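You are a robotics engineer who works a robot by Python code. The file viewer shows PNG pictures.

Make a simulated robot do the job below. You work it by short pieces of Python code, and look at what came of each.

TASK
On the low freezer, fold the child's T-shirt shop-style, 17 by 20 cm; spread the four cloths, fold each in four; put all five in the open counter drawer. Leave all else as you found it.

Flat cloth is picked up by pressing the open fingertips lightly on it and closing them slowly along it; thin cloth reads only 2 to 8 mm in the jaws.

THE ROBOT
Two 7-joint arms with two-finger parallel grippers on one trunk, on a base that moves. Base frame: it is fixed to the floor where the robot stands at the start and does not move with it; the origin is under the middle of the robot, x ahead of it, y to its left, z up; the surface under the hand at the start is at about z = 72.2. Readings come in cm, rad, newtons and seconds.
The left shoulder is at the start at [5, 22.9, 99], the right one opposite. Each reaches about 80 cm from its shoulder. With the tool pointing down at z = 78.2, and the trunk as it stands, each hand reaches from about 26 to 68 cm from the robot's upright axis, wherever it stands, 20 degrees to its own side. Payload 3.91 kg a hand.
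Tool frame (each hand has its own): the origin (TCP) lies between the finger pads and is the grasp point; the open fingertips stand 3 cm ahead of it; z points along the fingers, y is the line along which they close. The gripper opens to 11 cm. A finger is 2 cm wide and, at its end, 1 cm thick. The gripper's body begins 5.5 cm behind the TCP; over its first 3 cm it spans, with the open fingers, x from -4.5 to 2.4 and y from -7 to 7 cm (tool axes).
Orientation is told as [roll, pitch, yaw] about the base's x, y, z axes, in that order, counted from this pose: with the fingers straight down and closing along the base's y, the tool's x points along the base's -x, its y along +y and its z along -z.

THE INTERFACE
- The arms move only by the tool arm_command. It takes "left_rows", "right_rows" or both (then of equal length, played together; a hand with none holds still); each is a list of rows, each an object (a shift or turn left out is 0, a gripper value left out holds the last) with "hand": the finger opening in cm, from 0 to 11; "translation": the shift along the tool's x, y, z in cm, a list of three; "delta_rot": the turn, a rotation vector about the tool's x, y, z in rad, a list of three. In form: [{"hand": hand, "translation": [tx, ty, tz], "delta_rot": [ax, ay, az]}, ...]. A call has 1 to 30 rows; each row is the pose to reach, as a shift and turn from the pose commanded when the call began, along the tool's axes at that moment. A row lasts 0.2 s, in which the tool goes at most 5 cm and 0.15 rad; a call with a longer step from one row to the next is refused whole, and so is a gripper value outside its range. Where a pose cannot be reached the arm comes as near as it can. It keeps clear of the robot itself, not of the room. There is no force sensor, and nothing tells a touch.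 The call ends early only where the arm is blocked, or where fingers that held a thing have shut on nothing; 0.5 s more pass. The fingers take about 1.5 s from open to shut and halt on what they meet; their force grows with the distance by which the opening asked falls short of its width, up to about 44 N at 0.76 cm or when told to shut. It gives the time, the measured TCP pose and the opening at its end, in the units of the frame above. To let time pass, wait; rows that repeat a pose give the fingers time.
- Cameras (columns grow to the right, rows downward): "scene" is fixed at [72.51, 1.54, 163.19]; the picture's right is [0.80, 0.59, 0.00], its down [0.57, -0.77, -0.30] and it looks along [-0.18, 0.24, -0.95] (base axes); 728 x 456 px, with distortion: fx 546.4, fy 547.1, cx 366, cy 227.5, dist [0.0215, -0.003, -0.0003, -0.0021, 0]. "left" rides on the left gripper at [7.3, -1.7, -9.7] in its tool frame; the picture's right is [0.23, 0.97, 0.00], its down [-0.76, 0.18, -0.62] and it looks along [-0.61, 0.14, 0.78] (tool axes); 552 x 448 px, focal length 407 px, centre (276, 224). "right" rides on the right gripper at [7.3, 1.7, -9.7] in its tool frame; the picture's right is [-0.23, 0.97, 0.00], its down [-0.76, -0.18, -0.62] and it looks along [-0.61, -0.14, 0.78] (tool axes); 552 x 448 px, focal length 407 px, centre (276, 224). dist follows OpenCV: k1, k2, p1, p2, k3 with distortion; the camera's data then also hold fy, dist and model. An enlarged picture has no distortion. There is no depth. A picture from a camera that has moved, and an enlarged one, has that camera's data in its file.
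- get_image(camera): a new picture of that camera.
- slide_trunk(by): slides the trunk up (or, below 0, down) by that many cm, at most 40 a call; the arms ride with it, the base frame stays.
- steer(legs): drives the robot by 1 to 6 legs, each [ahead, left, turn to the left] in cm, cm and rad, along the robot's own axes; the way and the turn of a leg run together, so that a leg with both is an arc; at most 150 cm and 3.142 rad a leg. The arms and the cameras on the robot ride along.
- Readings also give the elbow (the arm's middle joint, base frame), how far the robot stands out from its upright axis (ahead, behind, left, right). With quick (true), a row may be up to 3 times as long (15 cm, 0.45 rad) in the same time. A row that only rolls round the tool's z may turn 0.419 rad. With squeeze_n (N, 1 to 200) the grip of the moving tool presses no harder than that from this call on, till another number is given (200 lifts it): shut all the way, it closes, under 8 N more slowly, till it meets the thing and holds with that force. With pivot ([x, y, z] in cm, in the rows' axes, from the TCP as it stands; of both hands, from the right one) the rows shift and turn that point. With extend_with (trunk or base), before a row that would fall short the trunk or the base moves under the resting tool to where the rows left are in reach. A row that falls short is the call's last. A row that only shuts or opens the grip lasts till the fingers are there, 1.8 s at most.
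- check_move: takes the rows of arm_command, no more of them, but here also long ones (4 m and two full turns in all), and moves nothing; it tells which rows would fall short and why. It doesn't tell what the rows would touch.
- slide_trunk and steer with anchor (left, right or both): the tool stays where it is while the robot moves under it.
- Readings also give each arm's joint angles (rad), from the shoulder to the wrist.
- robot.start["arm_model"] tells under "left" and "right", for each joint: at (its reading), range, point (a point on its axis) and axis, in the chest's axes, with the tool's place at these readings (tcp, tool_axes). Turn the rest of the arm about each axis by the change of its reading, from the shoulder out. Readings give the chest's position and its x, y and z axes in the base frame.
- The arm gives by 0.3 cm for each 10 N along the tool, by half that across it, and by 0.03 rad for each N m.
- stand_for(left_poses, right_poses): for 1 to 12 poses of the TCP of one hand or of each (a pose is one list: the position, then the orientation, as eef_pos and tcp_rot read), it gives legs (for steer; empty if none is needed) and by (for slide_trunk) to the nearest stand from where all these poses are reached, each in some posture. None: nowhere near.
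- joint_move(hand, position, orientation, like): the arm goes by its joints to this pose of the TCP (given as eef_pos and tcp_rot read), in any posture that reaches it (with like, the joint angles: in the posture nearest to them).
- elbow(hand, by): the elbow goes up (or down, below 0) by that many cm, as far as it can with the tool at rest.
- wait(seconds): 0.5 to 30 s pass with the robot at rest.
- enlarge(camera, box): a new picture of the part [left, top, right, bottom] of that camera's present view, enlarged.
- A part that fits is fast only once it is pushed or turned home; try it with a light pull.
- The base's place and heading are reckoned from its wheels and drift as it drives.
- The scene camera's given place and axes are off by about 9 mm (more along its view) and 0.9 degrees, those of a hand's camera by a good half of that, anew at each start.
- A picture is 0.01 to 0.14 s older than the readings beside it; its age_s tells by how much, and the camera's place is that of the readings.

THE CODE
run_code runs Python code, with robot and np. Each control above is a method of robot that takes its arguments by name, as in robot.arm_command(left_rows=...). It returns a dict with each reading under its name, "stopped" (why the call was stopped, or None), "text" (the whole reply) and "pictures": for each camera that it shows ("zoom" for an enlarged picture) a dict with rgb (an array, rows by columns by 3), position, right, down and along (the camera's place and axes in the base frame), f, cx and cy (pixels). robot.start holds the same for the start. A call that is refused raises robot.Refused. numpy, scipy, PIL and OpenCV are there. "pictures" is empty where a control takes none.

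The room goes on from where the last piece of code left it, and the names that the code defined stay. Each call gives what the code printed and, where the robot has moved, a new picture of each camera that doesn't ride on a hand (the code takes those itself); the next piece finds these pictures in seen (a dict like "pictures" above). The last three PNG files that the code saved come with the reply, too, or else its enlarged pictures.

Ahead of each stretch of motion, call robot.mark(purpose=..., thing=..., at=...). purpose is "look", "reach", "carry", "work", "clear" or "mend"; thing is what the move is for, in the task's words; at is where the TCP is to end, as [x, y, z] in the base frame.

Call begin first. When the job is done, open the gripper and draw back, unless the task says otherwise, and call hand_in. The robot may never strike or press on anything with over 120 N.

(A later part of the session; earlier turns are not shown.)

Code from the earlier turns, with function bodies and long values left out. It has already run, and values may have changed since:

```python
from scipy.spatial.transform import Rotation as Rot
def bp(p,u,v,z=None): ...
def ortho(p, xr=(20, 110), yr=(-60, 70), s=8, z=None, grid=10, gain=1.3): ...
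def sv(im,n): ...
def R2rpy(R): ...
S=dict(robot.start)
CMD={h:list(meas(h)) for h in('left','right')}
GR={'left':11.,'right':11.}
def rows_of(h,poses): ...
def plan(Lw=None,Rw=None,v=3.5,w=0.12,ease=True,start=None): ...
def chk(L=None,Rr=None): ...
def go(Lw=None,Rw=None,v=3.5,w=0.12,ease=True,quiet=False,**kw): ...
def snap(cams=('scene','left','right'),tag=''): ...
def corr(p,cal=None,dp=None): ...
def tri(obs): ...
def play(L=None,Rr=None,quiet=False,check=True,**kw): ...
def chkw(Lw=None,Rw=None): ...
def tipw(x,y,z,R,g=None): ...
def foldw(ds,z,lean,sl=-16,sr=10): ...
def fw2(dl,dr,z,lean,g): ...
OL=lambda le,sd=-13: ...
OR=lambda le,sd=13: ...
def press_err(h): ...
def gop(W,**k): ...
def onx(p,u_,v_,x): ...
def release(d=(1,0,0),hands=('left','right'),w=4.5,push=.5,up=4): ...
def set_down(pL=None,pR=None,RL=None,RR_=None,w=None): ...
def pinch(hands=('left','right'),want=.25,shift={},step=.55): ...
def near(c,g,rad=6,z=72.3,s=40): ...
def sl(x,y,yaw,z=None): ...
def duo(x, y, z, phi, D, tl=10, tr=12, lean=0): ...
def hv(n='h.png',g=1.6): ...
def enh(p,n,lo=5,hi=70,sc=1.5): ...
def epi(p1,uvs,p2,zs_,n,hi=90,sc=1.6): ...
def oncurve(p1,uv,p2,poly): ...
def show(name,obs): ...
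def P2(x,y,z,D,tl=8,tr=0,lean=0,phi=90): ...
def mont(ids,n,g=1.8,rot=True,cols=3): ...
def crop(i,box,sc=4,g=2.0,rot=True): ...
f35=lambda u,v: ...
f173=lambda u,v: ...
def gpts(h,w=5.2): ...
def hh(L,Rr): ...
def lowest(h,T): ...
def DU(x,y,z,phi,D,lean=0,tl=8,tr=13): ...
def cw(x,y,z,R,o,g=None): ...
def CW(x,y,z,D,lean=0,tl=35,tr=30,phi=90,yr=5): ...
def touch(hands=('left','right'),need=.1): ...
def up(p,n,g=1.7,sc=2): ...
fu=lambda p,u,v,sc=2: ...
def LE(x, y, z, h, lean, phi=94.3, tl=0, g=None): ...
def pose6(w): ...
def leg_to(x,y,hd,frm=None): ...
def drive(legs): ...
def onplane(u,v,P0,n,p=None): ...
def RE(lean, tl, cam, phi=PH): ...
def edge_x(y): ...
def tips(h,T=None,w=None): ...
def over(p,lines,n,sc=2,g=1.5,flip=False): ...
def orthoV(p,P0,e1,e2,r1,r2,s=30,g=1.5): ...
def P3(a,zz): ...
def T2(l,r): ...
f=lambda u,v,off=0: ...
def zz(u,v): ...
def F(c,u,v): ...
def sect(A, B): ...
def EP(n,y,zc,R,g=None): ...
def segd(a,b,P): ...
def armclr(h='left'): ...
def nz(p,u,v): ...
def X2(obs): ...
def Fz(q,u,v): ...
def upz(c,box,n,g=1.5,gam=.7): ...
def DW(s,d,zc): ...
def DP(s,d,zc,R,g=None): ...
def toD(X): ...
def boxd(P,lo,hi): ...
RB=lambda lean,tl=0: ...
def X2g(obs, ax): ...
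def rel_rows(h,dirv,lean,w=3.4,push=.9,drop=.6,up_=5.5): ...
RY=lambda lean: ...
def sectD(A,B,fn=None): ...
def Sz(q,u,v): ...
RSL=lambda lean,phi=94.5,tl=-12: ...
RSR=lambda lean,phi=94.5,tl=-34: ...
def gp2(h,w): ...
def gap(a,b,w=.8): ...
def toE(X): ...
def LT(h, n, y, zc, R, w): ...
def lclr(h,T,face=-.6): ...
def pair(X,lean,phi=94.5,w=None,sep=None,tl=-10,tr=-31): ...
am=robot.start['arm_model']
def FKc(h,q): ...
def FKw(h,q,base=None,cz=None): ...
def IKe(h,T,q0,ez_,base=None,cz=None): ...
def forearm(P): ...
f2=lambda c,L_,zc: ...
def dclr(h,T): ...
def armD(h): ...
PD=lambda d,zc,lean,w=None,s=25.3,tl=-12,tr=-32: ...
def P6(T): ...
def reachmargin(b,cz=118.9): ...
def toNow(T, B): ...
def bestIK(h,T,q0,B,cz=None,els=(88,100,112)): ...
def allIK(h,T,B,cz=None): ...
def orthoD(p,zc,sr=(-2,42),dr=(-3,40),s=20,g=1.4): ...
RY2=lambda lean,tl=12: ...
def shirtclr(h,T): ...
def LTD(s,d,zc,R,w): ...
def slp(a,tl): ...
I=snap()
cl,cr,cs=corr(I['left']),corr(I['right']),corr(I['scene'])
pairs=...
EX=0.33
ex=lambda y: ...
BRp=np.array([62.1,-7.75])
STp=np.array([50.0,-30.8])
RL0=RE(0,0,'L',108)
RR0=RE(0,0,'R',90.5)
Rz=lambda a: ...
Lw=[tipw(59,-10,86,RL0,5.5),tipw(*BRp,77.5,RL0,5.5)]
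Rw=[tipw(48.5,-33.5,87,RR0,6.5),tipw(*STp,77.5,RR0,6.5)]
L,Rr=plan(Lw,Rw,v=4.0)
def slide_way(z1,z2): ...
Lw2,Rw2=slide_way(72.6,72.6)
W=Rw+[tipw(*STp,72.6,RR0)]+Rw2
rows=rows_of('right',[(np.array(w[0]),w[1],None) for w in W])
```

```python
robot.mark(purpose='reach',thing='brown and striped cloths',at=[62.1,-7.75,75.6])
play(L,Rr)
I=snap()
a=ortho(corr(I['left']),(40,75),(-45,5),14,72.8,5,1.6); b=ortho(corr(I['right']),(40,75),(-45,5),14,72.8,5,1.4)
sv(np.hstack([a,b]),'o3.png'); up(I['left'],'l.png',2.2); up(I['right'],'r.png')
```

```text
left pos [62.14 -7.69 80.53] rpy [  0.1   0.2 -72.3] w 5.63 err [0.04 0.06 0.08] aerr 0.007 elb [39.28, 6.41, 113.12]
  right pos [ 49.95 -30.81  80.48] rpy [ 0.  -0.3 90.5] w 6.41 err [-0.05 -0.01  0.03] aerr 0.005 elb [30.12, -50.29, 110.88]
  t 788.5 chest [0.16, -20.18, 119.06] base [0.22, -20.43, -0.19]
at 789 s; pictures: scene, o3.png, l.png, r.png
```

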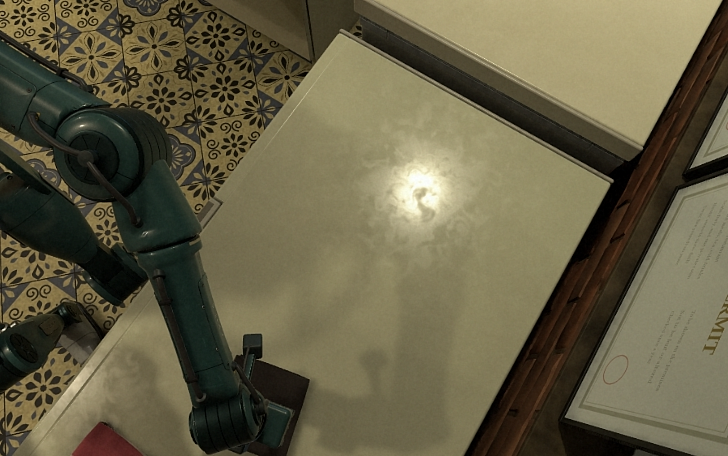

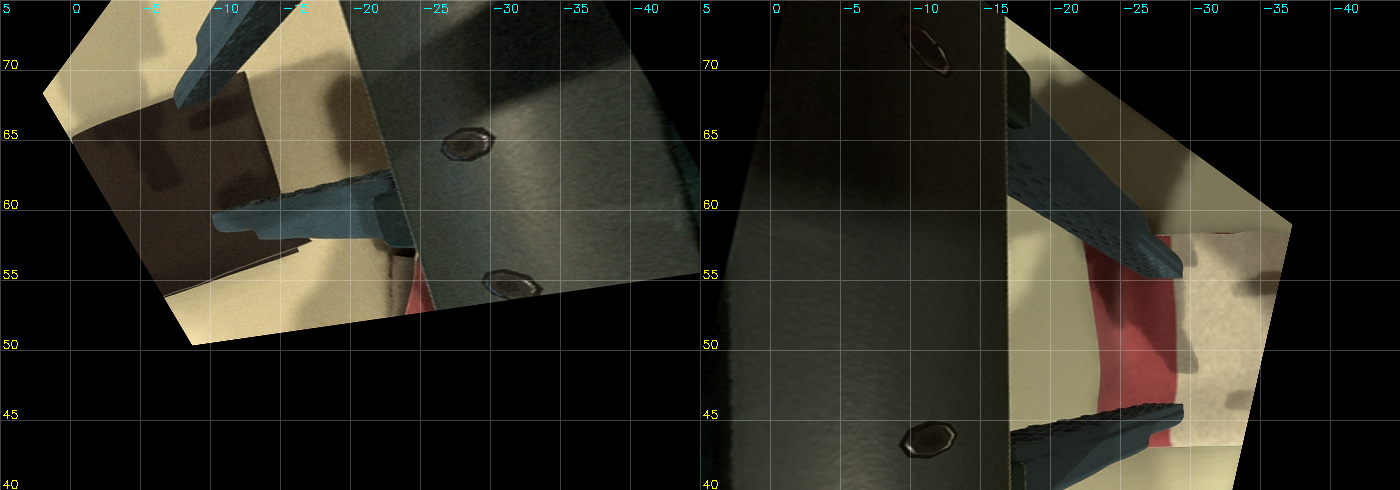

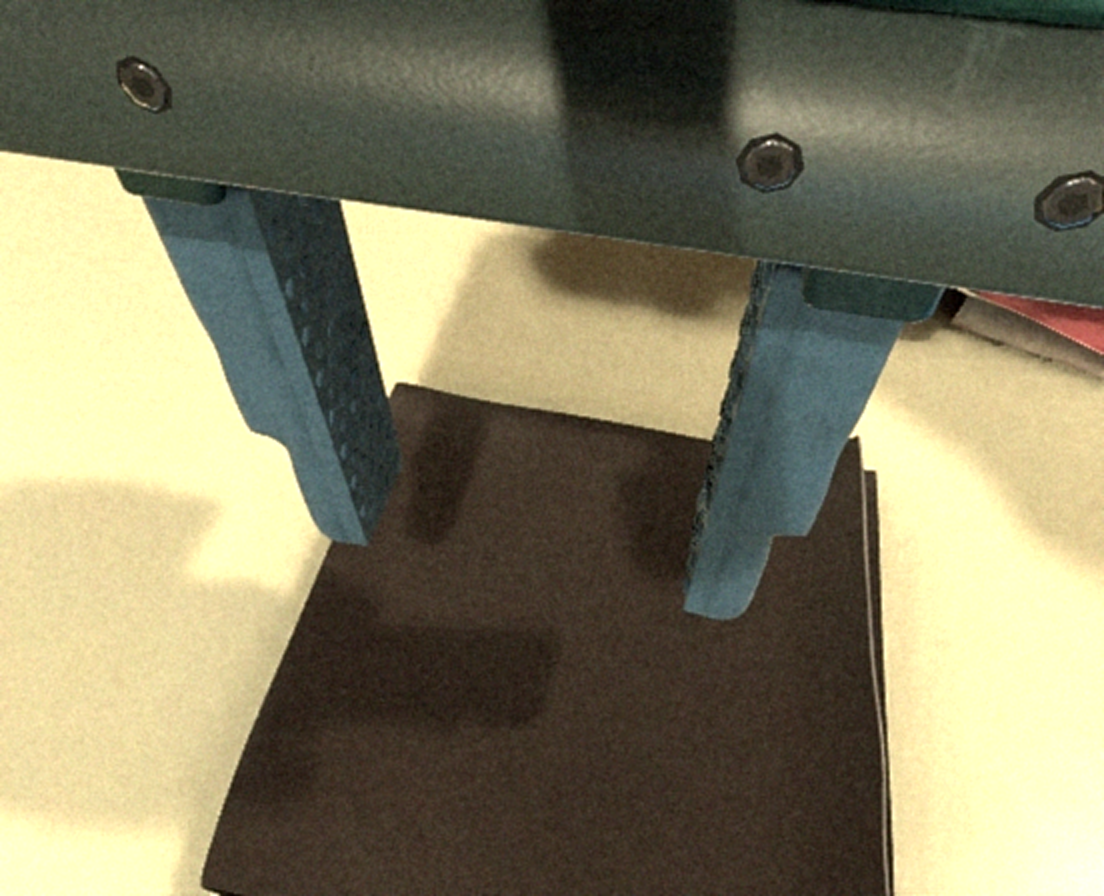

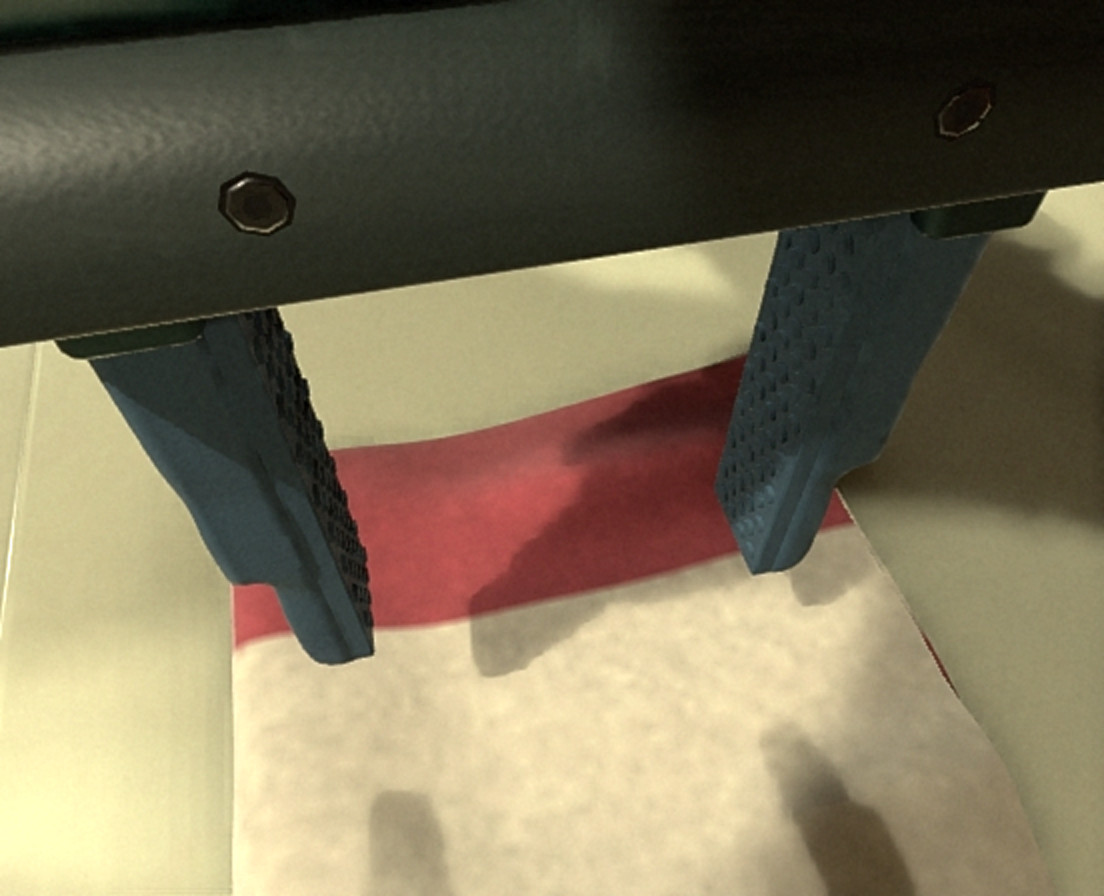

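```python
go([tipw(*BRp,73.6,RL0),tipw(*BRp,72.7,RL0)],[tipw(*STp,73.6,RR0),tipw(*STp,72.7,RR0)],v=1.4)
print(press_err('left'),press_err('right'))
I=snap(('left','right')); up(I['left'],'l.png',2.2); up(I['right'],'r.png')
```

```text
left pos [62.2  -7.66 75.86] rpy [  0.3   0.  -72.1] w 5.35 err [0.1  0.09 0.21] aerr 0.006 elb [38.7, 4.09, 109.49]
  right pos [ 49.98 -30.84  75.82] rpy [ 0.  -0.3 90.5] w 6.39 err [-0.02 -0.04  0.17] aerr 0.005 elb [29.51, -48.49, 108.09]
  t 790.3 chest [0.1, -20.17, 119.05] base [0.22, -20.43, -0.19]
0.20999999999999375 0.1699999999999875
at 790 s; pictures: scene, l.png, r.png
```

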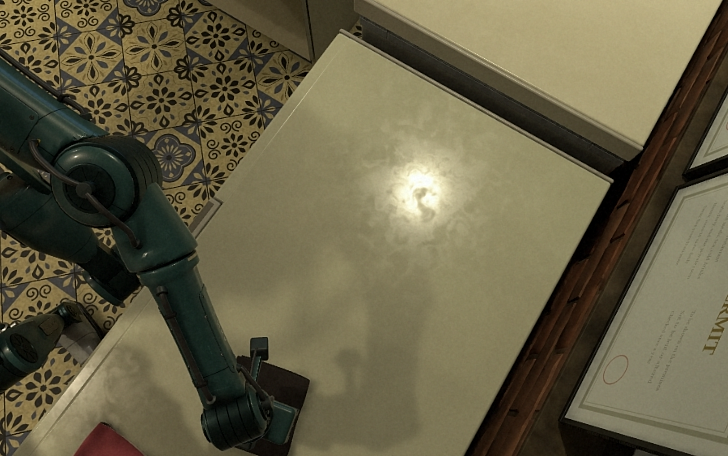

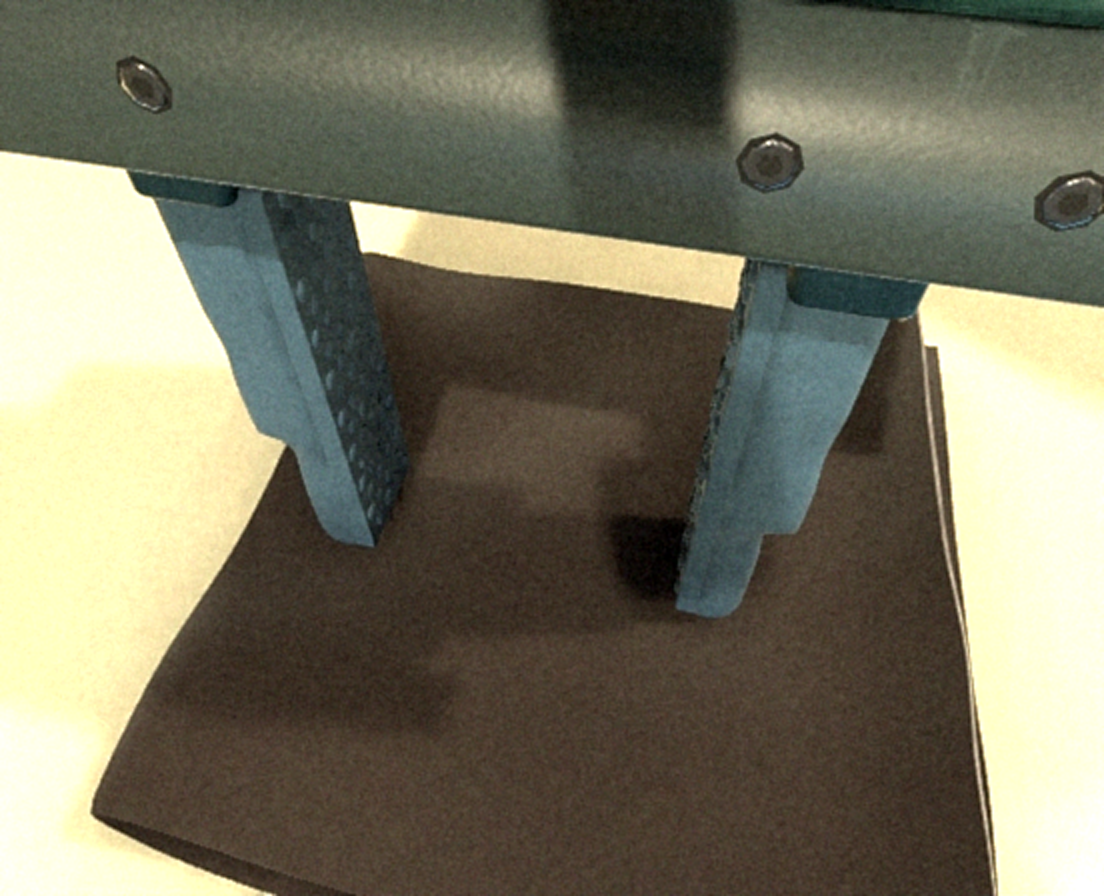

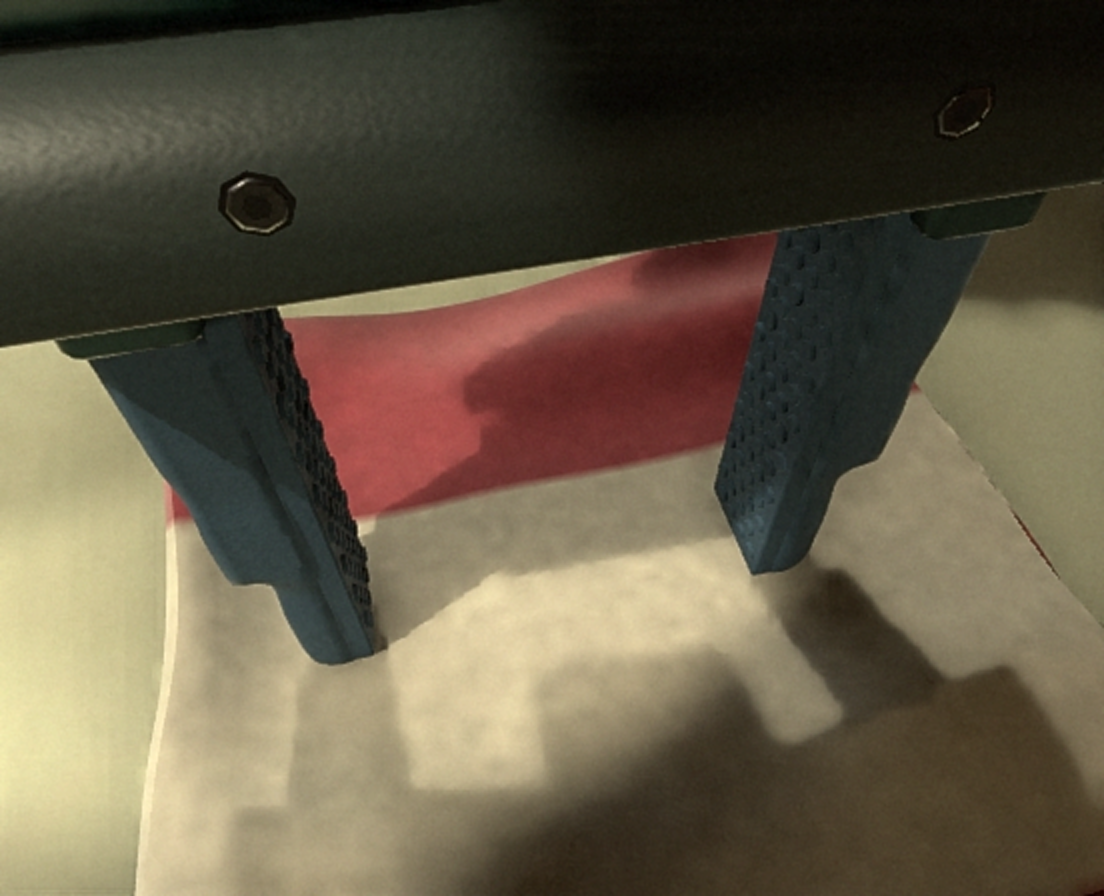

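```python
Lw2,Rw2=slide_way(72.7,72.62)
robot.mark(purpose='carry',thing='brown and striped cloths (slide to the lid edge)',at=list(Lw2[-1][0]))
go(Lw2[:3],Rw2[:3],v=1.6,w=0.11)
print(press_err('left'),press_err('right'))
I=snap(('left','right')); up(I['left'],'l.png',2.2); up(I['right'],'r.png')
```

```text
left pos [50.38 -8.96 75.82] rpy [  0.   -0.2 -80.8] w 5.33 err [0.01 0.11 0.17] aerr 0.004 elb [38.29, 11.2, 113.6]
  right pos [ 48.64 -28.13  75.79] rpy [  -0.2    0.3 -164.9] w 6.39 err [0.04 0.07 0.22] aerr 0.009 elb [29.8, -47.4, 108.39]
  t 794.1 chest [0.12, -20.18, 118.93] base [0.22, -20.43, -0.19]
0.1699999999999875 0.21999999999999886
at 794 s; pictures: scene, l.png, r.png
```

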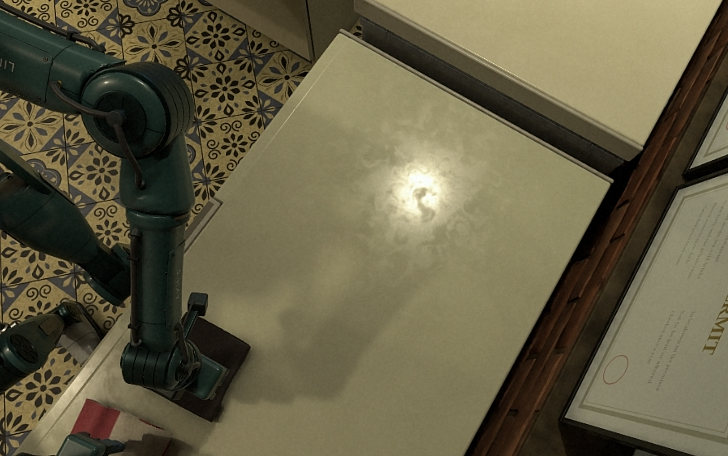

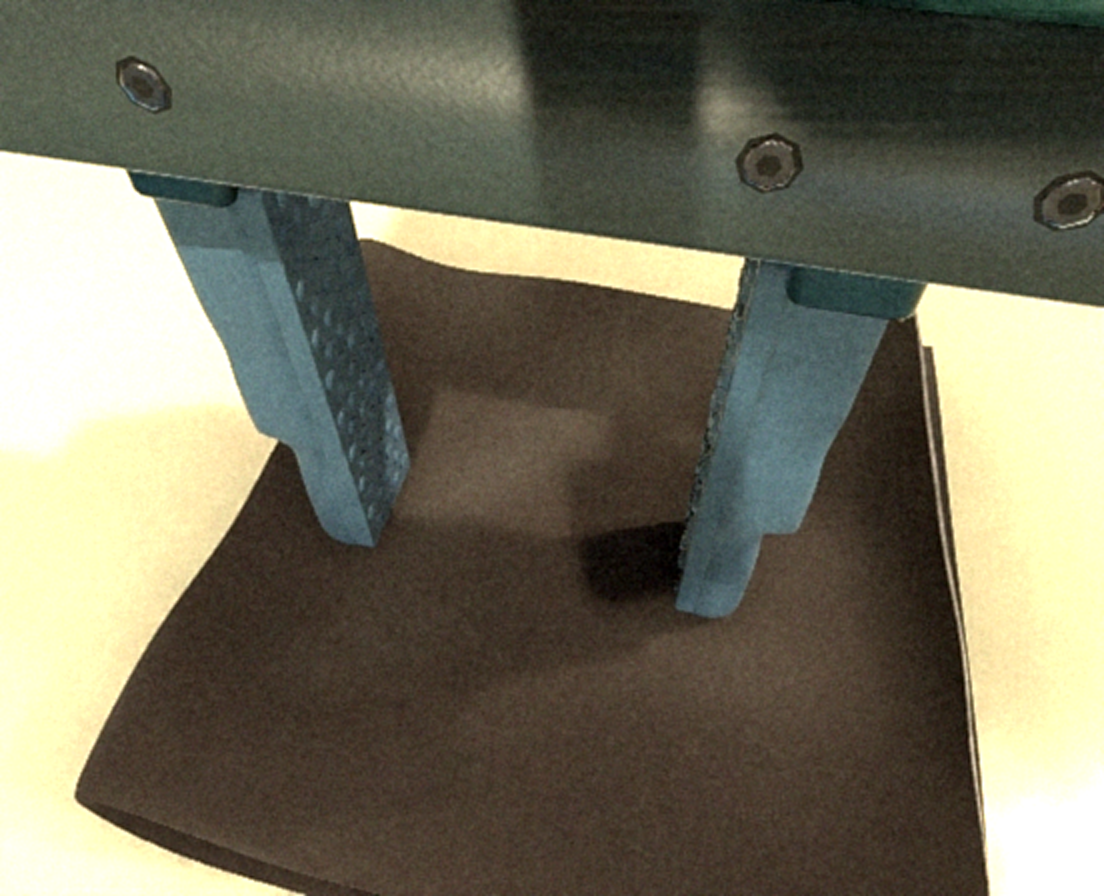

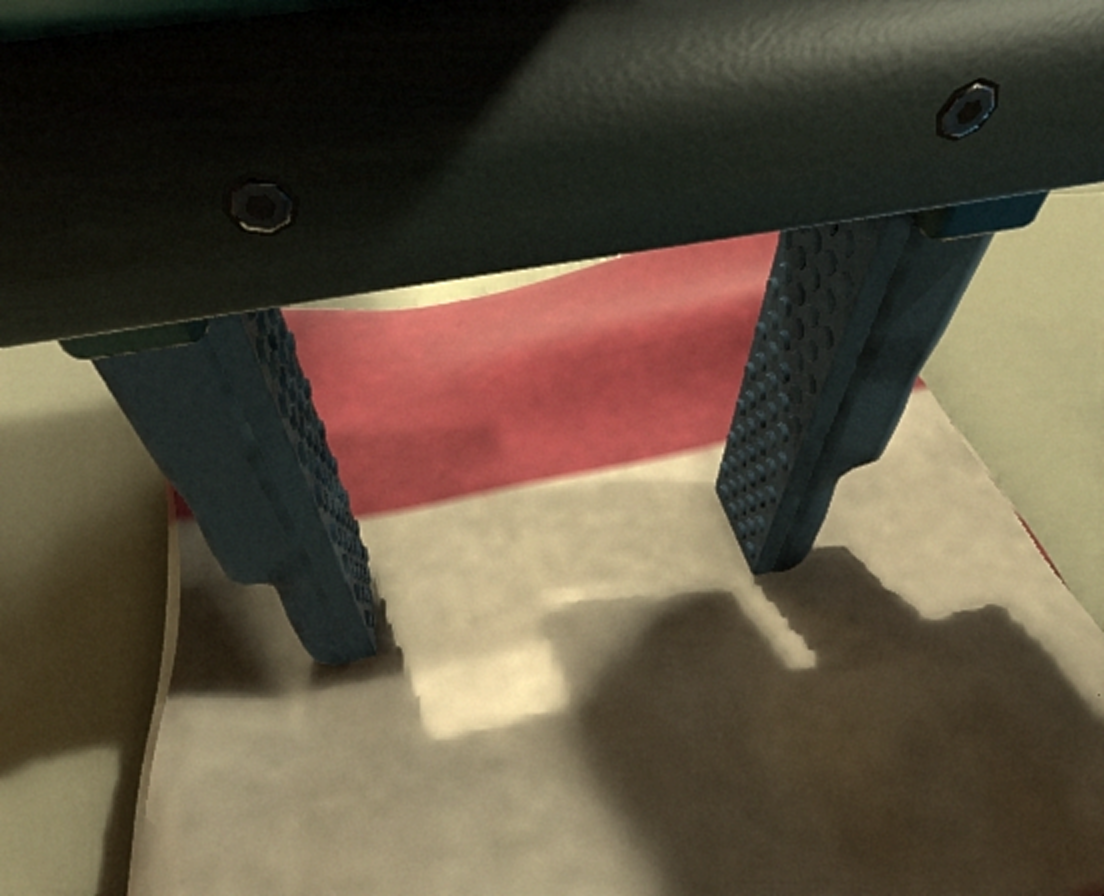

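```python
Lw3=Lw2[3:5]+[tipw(ex(-10.4)+4.1,-10.4,72.68,RE(0,0,'L',93.5))]
Lw3=[(w[0]-[0,0,0.0],w[1],None) for w in Lw3]
Rw3=Rw2[3:5]+[tipw(ex(-29.5)+4.5,-29.5,72.62,Rz(184)@RR0)]
go(Lw3,Rw3,v=1.5,w=0.11)
print(press_err('left'),press_err('right'))
I=snap(); up(I['left'],'l.png',2.2); up(I['right'],'r.png')
a=ortho(corr(I['left']),(25,55),(-45,5),14,72.5,5,1.6); b=ortho(corr(I['right']),(25,55),(-45,5),14,72.5,5,1.4)
sv(np.hstack([a,b]),'o3.png')
```

```text
left pos [ 38.43 -10.33  75.74] rpy [  0.2   0.1 -86.5] w 5.33 err [-0.02  0.07  0.11] aerr 0.004 elb [37.1, 13.58, 112.78]
  right pos [ 40.43 -29.47  75.77] rpy [  0.1   0.2 -85.3] w 6.37 err [0.08 0.03 0.2 ] aerr 0.006 elb [29.4, -52.58, 110.59]
  t 797.8 chest [0.11, -20.16, 119.03] base [0.22, -20.43, -0.19]
0.10999999999998522 0.19999999999998863
at 798 s; pictures: scene, l.png, r.png, o3.png
```

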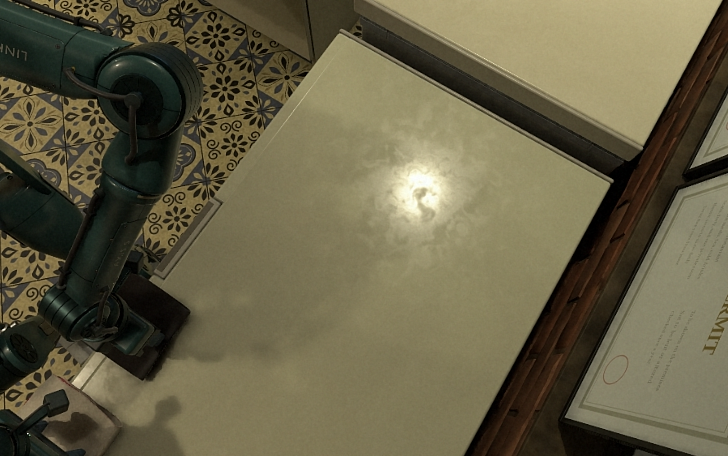

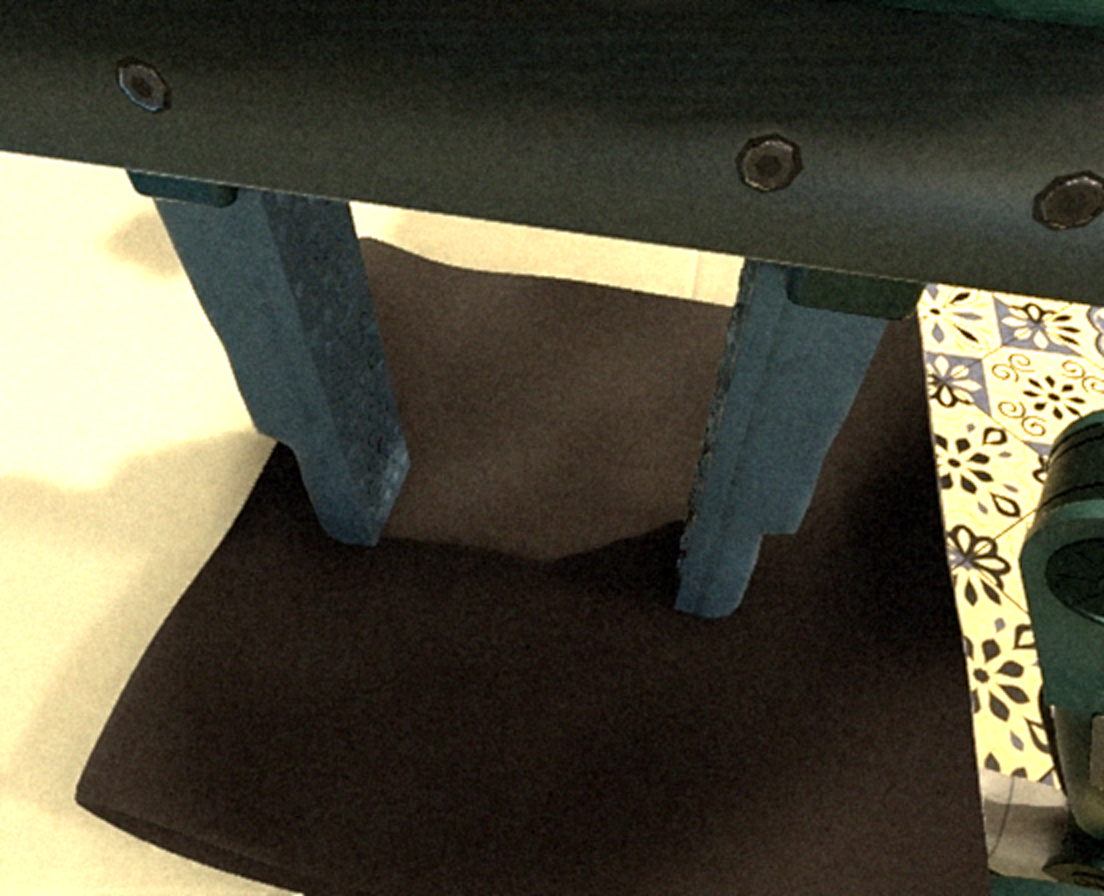

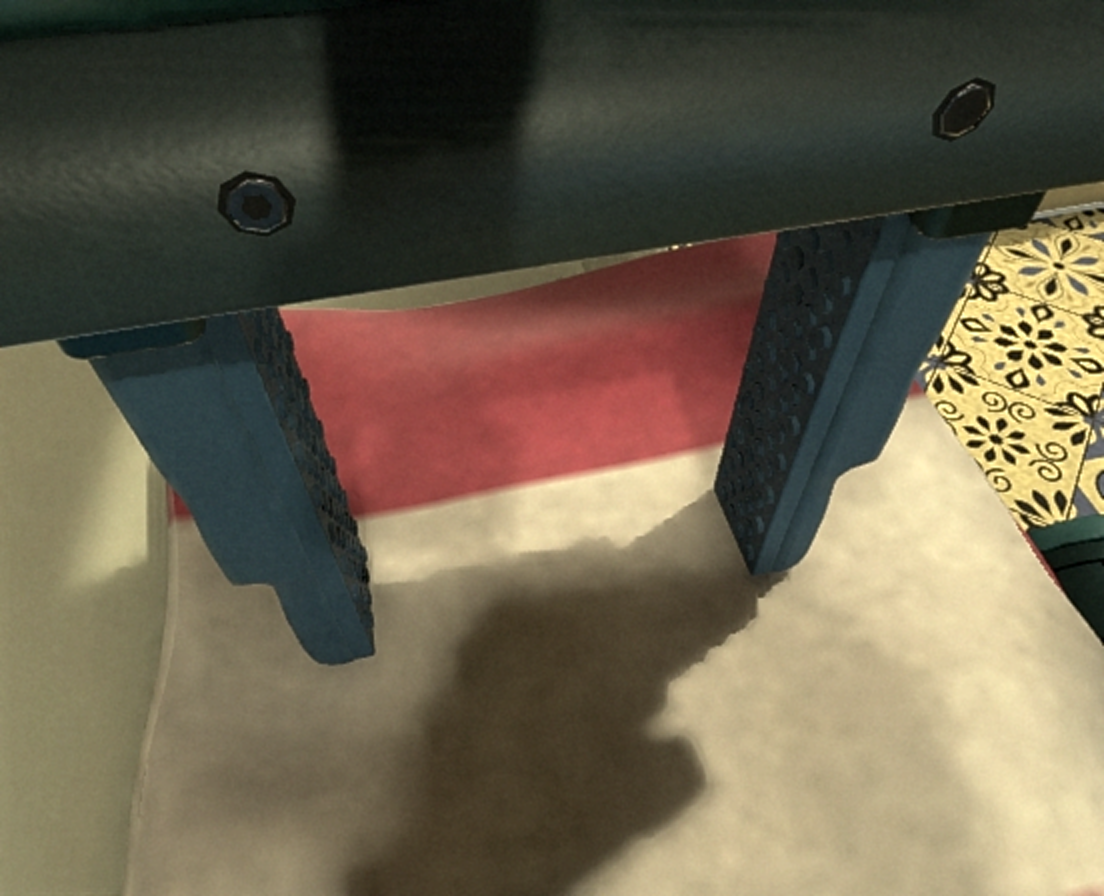

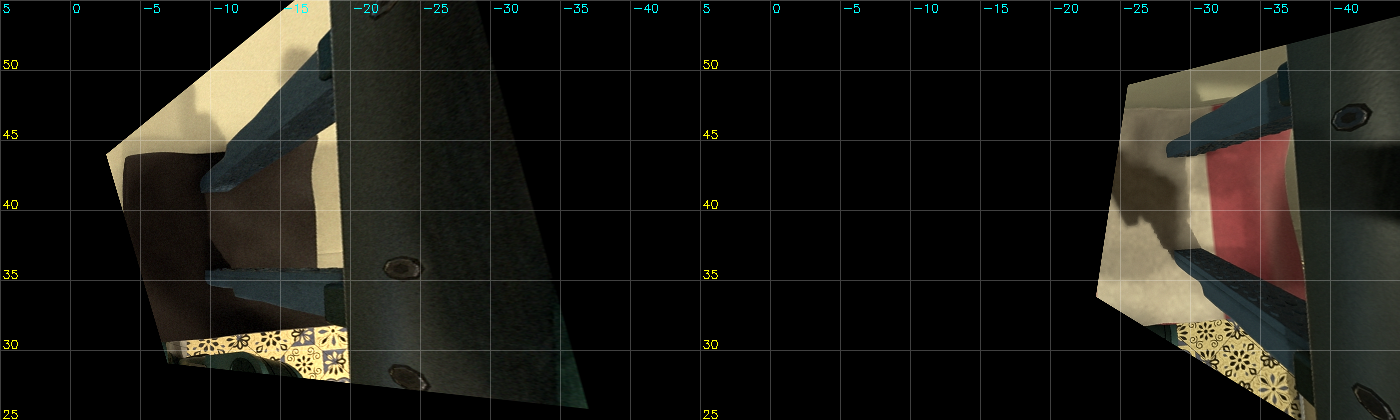

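```python
print(S['left_joint angles'],S['right_joint angles']); print(am['right']['range']); print(am['left']['range'])
qL=np.array(S['left_joint angles']); qR=np.array(S['right_joint angles'])
def marg(h,q):
    lo,hi=np.array(am[h]['range']).T; m=np.minimum(q-lo,hi-q); return round(float(m.min()),2),int(m.argmin())+1
for B in [(0.22,-20.43,-.19),(-8,-28,np.radians(6)),(-12,-31,np.radians(11)),(-14,-34,np.radians(15))]:
    for lean,tl in((48,12),(52,12),(52,6),(45,6)):
        o=[]
        for h,y,q0 in(('left',-10.4,qL),('right',-29.5,qR)):
            T=EP(-0.8,y,72.7,RE(lean,tl,'L',94.5))
            q,P,e=IKe(h,T,q0,112,B,119)
            o.append((marg(h,q),int(P[3][2]),round(e,2)))
        print(np.round(B,2),lean,tl,o)
```

```text
[1.374, 0.637, -2.175, 1.859, 1.141, -0.953, 0.087] [1.326, 0.173, -2.058, 1.44, -1.775, 1.023, -0.45]
[[-1.15192, 2.96706], [-0.40143, 2.56563], [-2.56563, 2.56563], [0.03491, 2.51327], [-2.86234, 2.86234], [-2.00713, 2.00713], [-3.00197, 3.00197]]
[[-1.15192, 2.96706], [-0.40143, 2.56563], [-2.56563, 2.56563], [0.03491, 2.51327], [-2.86234, 2.86234], [-2.00713, 2.00713], [-3.00197, 3.00197]]
[  0.22 -20.43  -0.19] 48 12 [((0.05, 3), 103, np.float64(0.01)), ((0.05, 3), 107, np.float64(0.5))]
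[  0.22 -20.43  -0.19] 52 12 [((0.05, 3), 102, np.float64(0.01)), ((0.05, 3), 107, np.float64(1.75))]
[  0.22 -20.43  -0.19] 52 6 [((0.05, 3), 102, np.float64(0.01)), ((0.05, 5), 108, np.float64(3.71))]
[  0.22 -20.43  -0.19] 45 6 [((0.05, 3), 104, np.float64(0.01)), ((0.05, 3), 109, np.float64(1.53))]
[ -8.  -28.    0.1] 48 12 [((0.05, 3), 110, np.float64(0.0)), ((0.05, 3), 110, np.float64(0.0))]
[ -8.  -28.    0.1] 52 12 [((0.05, 3), 109, np.float64(0.0)), ((0.05, 3), 108, np.float64(0.0))]
[ -8.  -28.    0.1] 52 6 [((0.05, 3), 108, np.float64(0.0)), ((0.05, 3), 108, np.float64(0.0))]
[ -8.  -28.    0.1] 45 6 [((0.05, 3), 111, np.float64(0.0)), ((0.05, 3), 111, np.float64(0.0))]
[-12.   -31.     0.19] 48 12 [((0.05, 3), 111, np.float64(0.0)), ((0.05, 3), 111, np.float64(0.0))]
[-12.   -31.     0.19] 52 12 [((0.05, 3), 110, np.float64(0.0)), ((0.05, 3), 109, np.float64(0.0))]
[-12.   -31.     0.19] 52 6 [((0.05, 3), 110, np.float64(0.0)), ((0.05, 3), 109, np.float64(0.0))]
[-12.   -31.     0.19] 45 6 [((0.1, 3), 111, np.float64(0.0)), ((0.06, 3), 111, np.float64(0.0))]
[-14.   -34.     0.26] 48 12 [((0.08, 3), 111, np.float64(0.0)), ((0.05, 3), 111, np.float64(0.0))]
[-14.   -34.     0.26] 52 12 [((0.05, 3), 111, np.float64(0.0)), ((0.05, 3), 110, np.float64(0.0))]
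[-14.   -34.     0.26] 52 6 [((0.05, 3), 111, np.float64(0.0)), ((0.05, 3), 110, np.float64(0.0))]
[-14.   -34.     0.26] 45 6 [((0.14, 3), 111, np.float64(0.0)), ((0.08, 3), 111, np.float64(0.0))]
at 798 s; pictures: none, as the robot has not moved
```

```python
B=(-12,-31,np.radians(11))
RC=RE(48,12,'L',94.5)
for h,y,q0 in(('left',-10.4,qL),('right',-29.5,qR)):
    for ez_ in (104,108):
        q,P,e=IKe(h,EP(-0.8,y,72.7,RC),q0,ez_,B,119); print(h,ez_,np.round(q,2),marg(h,q),np.round(P[3]))
# where lifted hands land after the step
x0,y0,h0=S['robot x, y, heading']; A=Rz(np.degrees(B[2]-h0))
for h in('left','right'):
    p,R=CMD[h]; print(h,np.round(A@(p-[x0,y0,0])+[B[0],B[1],0],1))
for h,y in(('left',-10.4),('right',-29.5)):
    T=toNow(EP(-3,y,84,RE(20,6,'L',94.5)),B); print(h,np.round(T[0],1),np.round(np.degrees(R2rpy(T[1]))))
print(S['stands out'])
```

```text
left 104 [ 0.95  0.7  -1.88  1.72 -0.2  -0.74  0.27] (0.69, 3) [  5.  14. 104.]
left 108 [ 1.19  0.6  -2.21  1.72 -0.24 -0.79  0.58] (0.35, 3) [  9.  13. 108.]
right 104 [ 1.12  0.14 -2.15  1.54 -2.81  1.52  0.58] (0.05, 5) [ 25. -50. 104.]
right 108 [ 1.25  0.03 -2.34  1.54 -2.65  1.45  0.74] (0.22, 5) [ 26. -47. 108.]
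left [19.7 -7.4 75.6]
right [ 28.6 -24.5  75.6]
left [ 46.9 -16.8  86.8] [  20.   -6. -109.]
right [ 41.2 -35.   86.8] [  20.   -6. -109.]
[47.0, 30.0, 47.0, 34.0]
at 798 s; pictures: none, as the robot has not moved
```

```python
TL=toNow(EP(-5,-10.4,82,RE(22,8,'L',94.5),8),B); TR=toNow(EP(-5,-29.5,82,RE(22,8,'L',94.5),8),B)
pl,Rl=CMD['left']; pr,Rr_=CMD['right']
Lw=[(pl+[0,0,2.2],Rl,GR['left']),TL]; Rw=[(pr+[0,0,2.2],Rr_,GR['right']),TR]
L,Rr=plan(Lw,Rw,v=3.0); print(len(L),chk(L,Rr)[:300]); print(hh(L,Rr)); print(lowest('left',L),lowest('right',Rr))
robot.mark(purpose='reach',thing='brown and striped cloths (overhanging ends)',at=list(EP(-1,-10.4,72.7,RC)[0]))
play(L,Rr)
drive([leg_to(-12,-31,11)])
I=snap(); up(I['left'],'l.png',2.0); up(I['right'],'r.png')
a=ortho(corr(I['left']),(20,55),(-45,5),14,72.3,5,1.6); b=ortho(corr(I['right']),(20,55),(-45,5),14,72.3,5,1.4)
sv(np.hstack([a,b]),'o3.png')
```

```text
7 every row is in reach
[5.1 5.  4.8 4.6 4.4 4.6 4.8]
[73.8 75.8 77.5 78.8 79.7 80.  79.9] [73.7 75.7 77.4 78.8 79.7 80.  79.9]
  left pos [ 45.08 -15.81  84.74] rpy [  22.5   -7.3 -110.7] w 8.1 err [0.04 0.08 0.03] aerr 0.008 elb [37.31, 14.71, 117.29]
  right pos [ 39.34 -34.23  84.77] rpy [  22.2   -7.4 -110.5] w 7.9 err [ 0.03 -0.06  0.06] aerr 0.002 elb [29.6, -55.3, 117.42]
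  t 799.8 chest [0.14, -20.17, 119.06] base [0.22, -20.43, -0.19]
None : [[0.9803, 0.1973, -0.0007], [-0.1973, 0.9803, -0.0003], [0.0006, 0.0004, 1.0]]
  left pos [ 28.12 -10.02  84.74] rpy [ 22.2  -7.4 -88.6] w 8.1 err [0. 0. 0.] aerr 0.000 elb [9.4, 15.42, 117.4]
  right pos [ 29.7  -29.22  84.71] rpy [ 22.1  -7.4 -88.4] w 7.9 err [0. 0. 0.] aerr 0.000 elb [28.51, -52.4, 117.29]
  t 801.5 chest [-11.85, -30.88, 119.06] base [-11.75, -30.87, 0.199]
at 802 s; pictures: scene, l.png, r.png, o3.png
```

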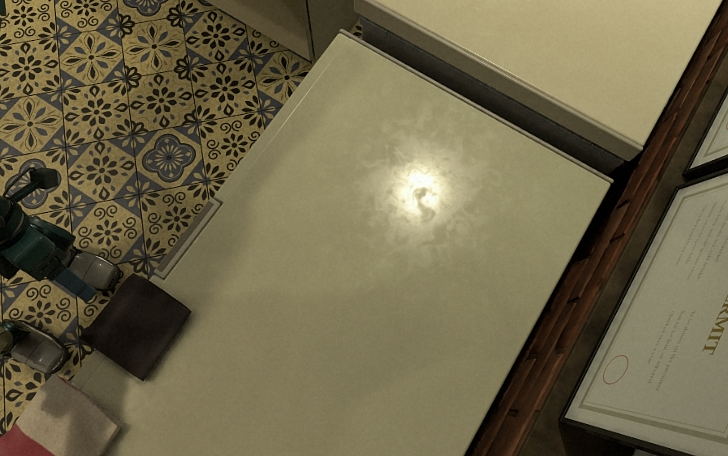

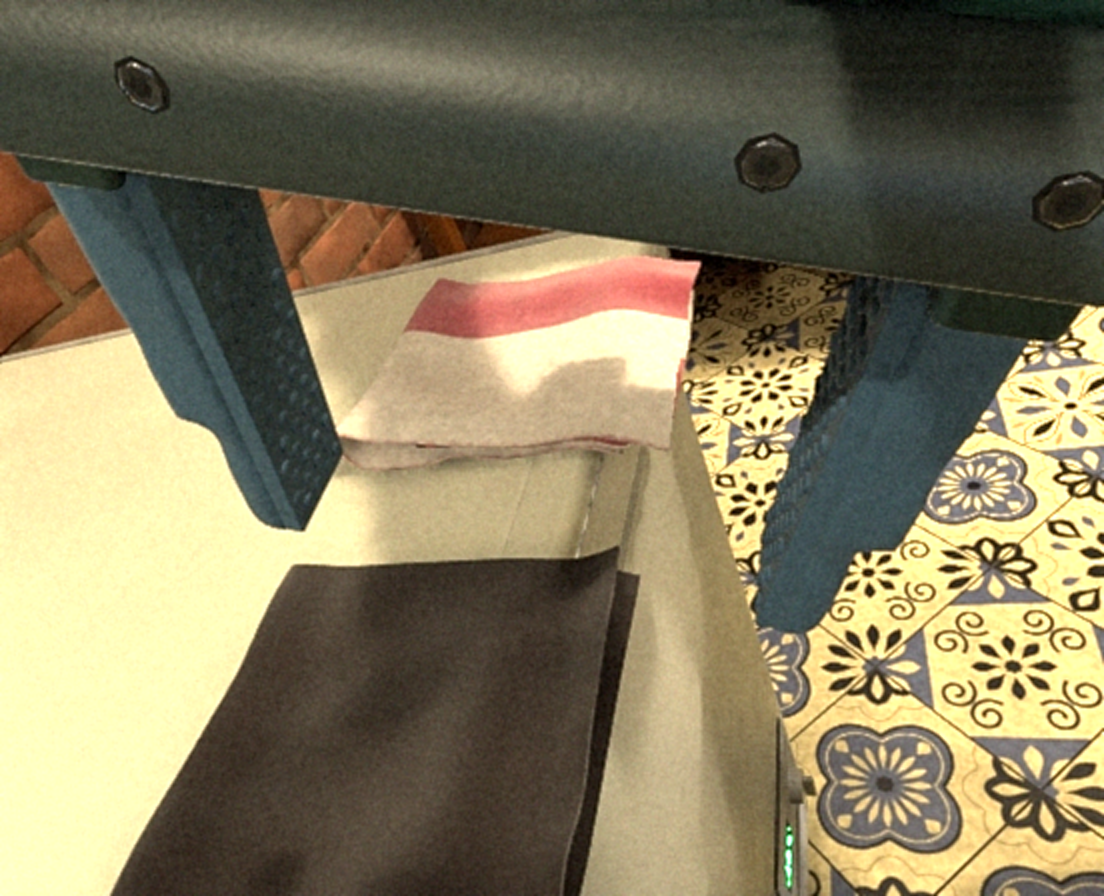

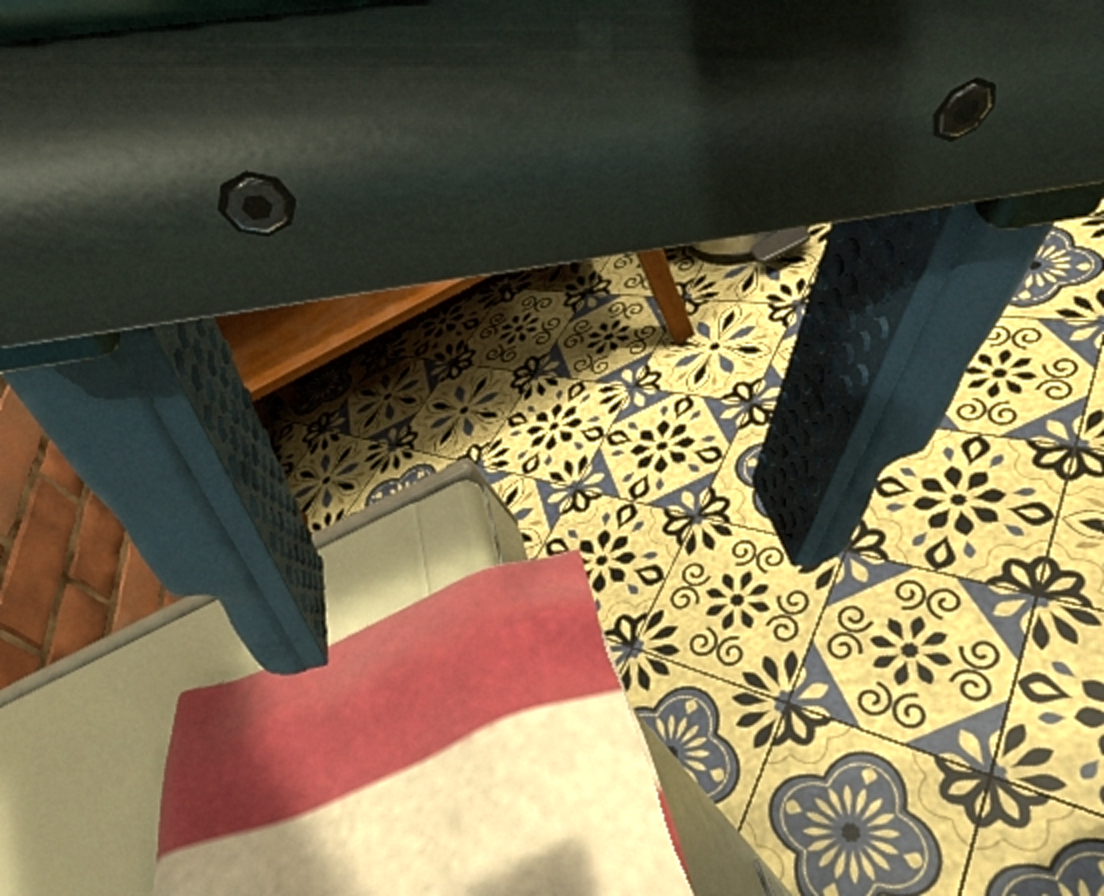

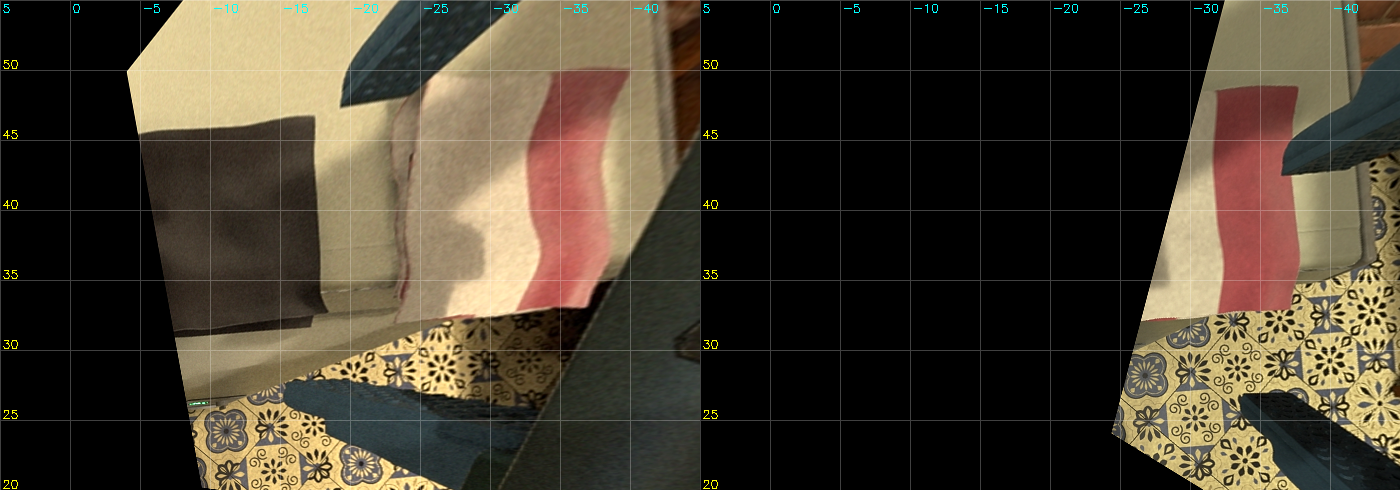

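```python
zl=upz('left',(190,130,330,330),'zl.png'); zr=upz('right',(190,0,370,240),'zr.png')
cl,cr=corr(I['left']),corr(I['right'])
print(cl['position'],cr['position'])
sv(ortho(corr(I['scene']),(25,52),(-40,3),24,72.3,5,1.8),'os.png')
```

```text
[22.2525995 -1.4613376 91.8219648] [ 27.6798236  -20.98982809  93.08424723]
at 802 s; pictures: zl.png, zr.png, os.png
```

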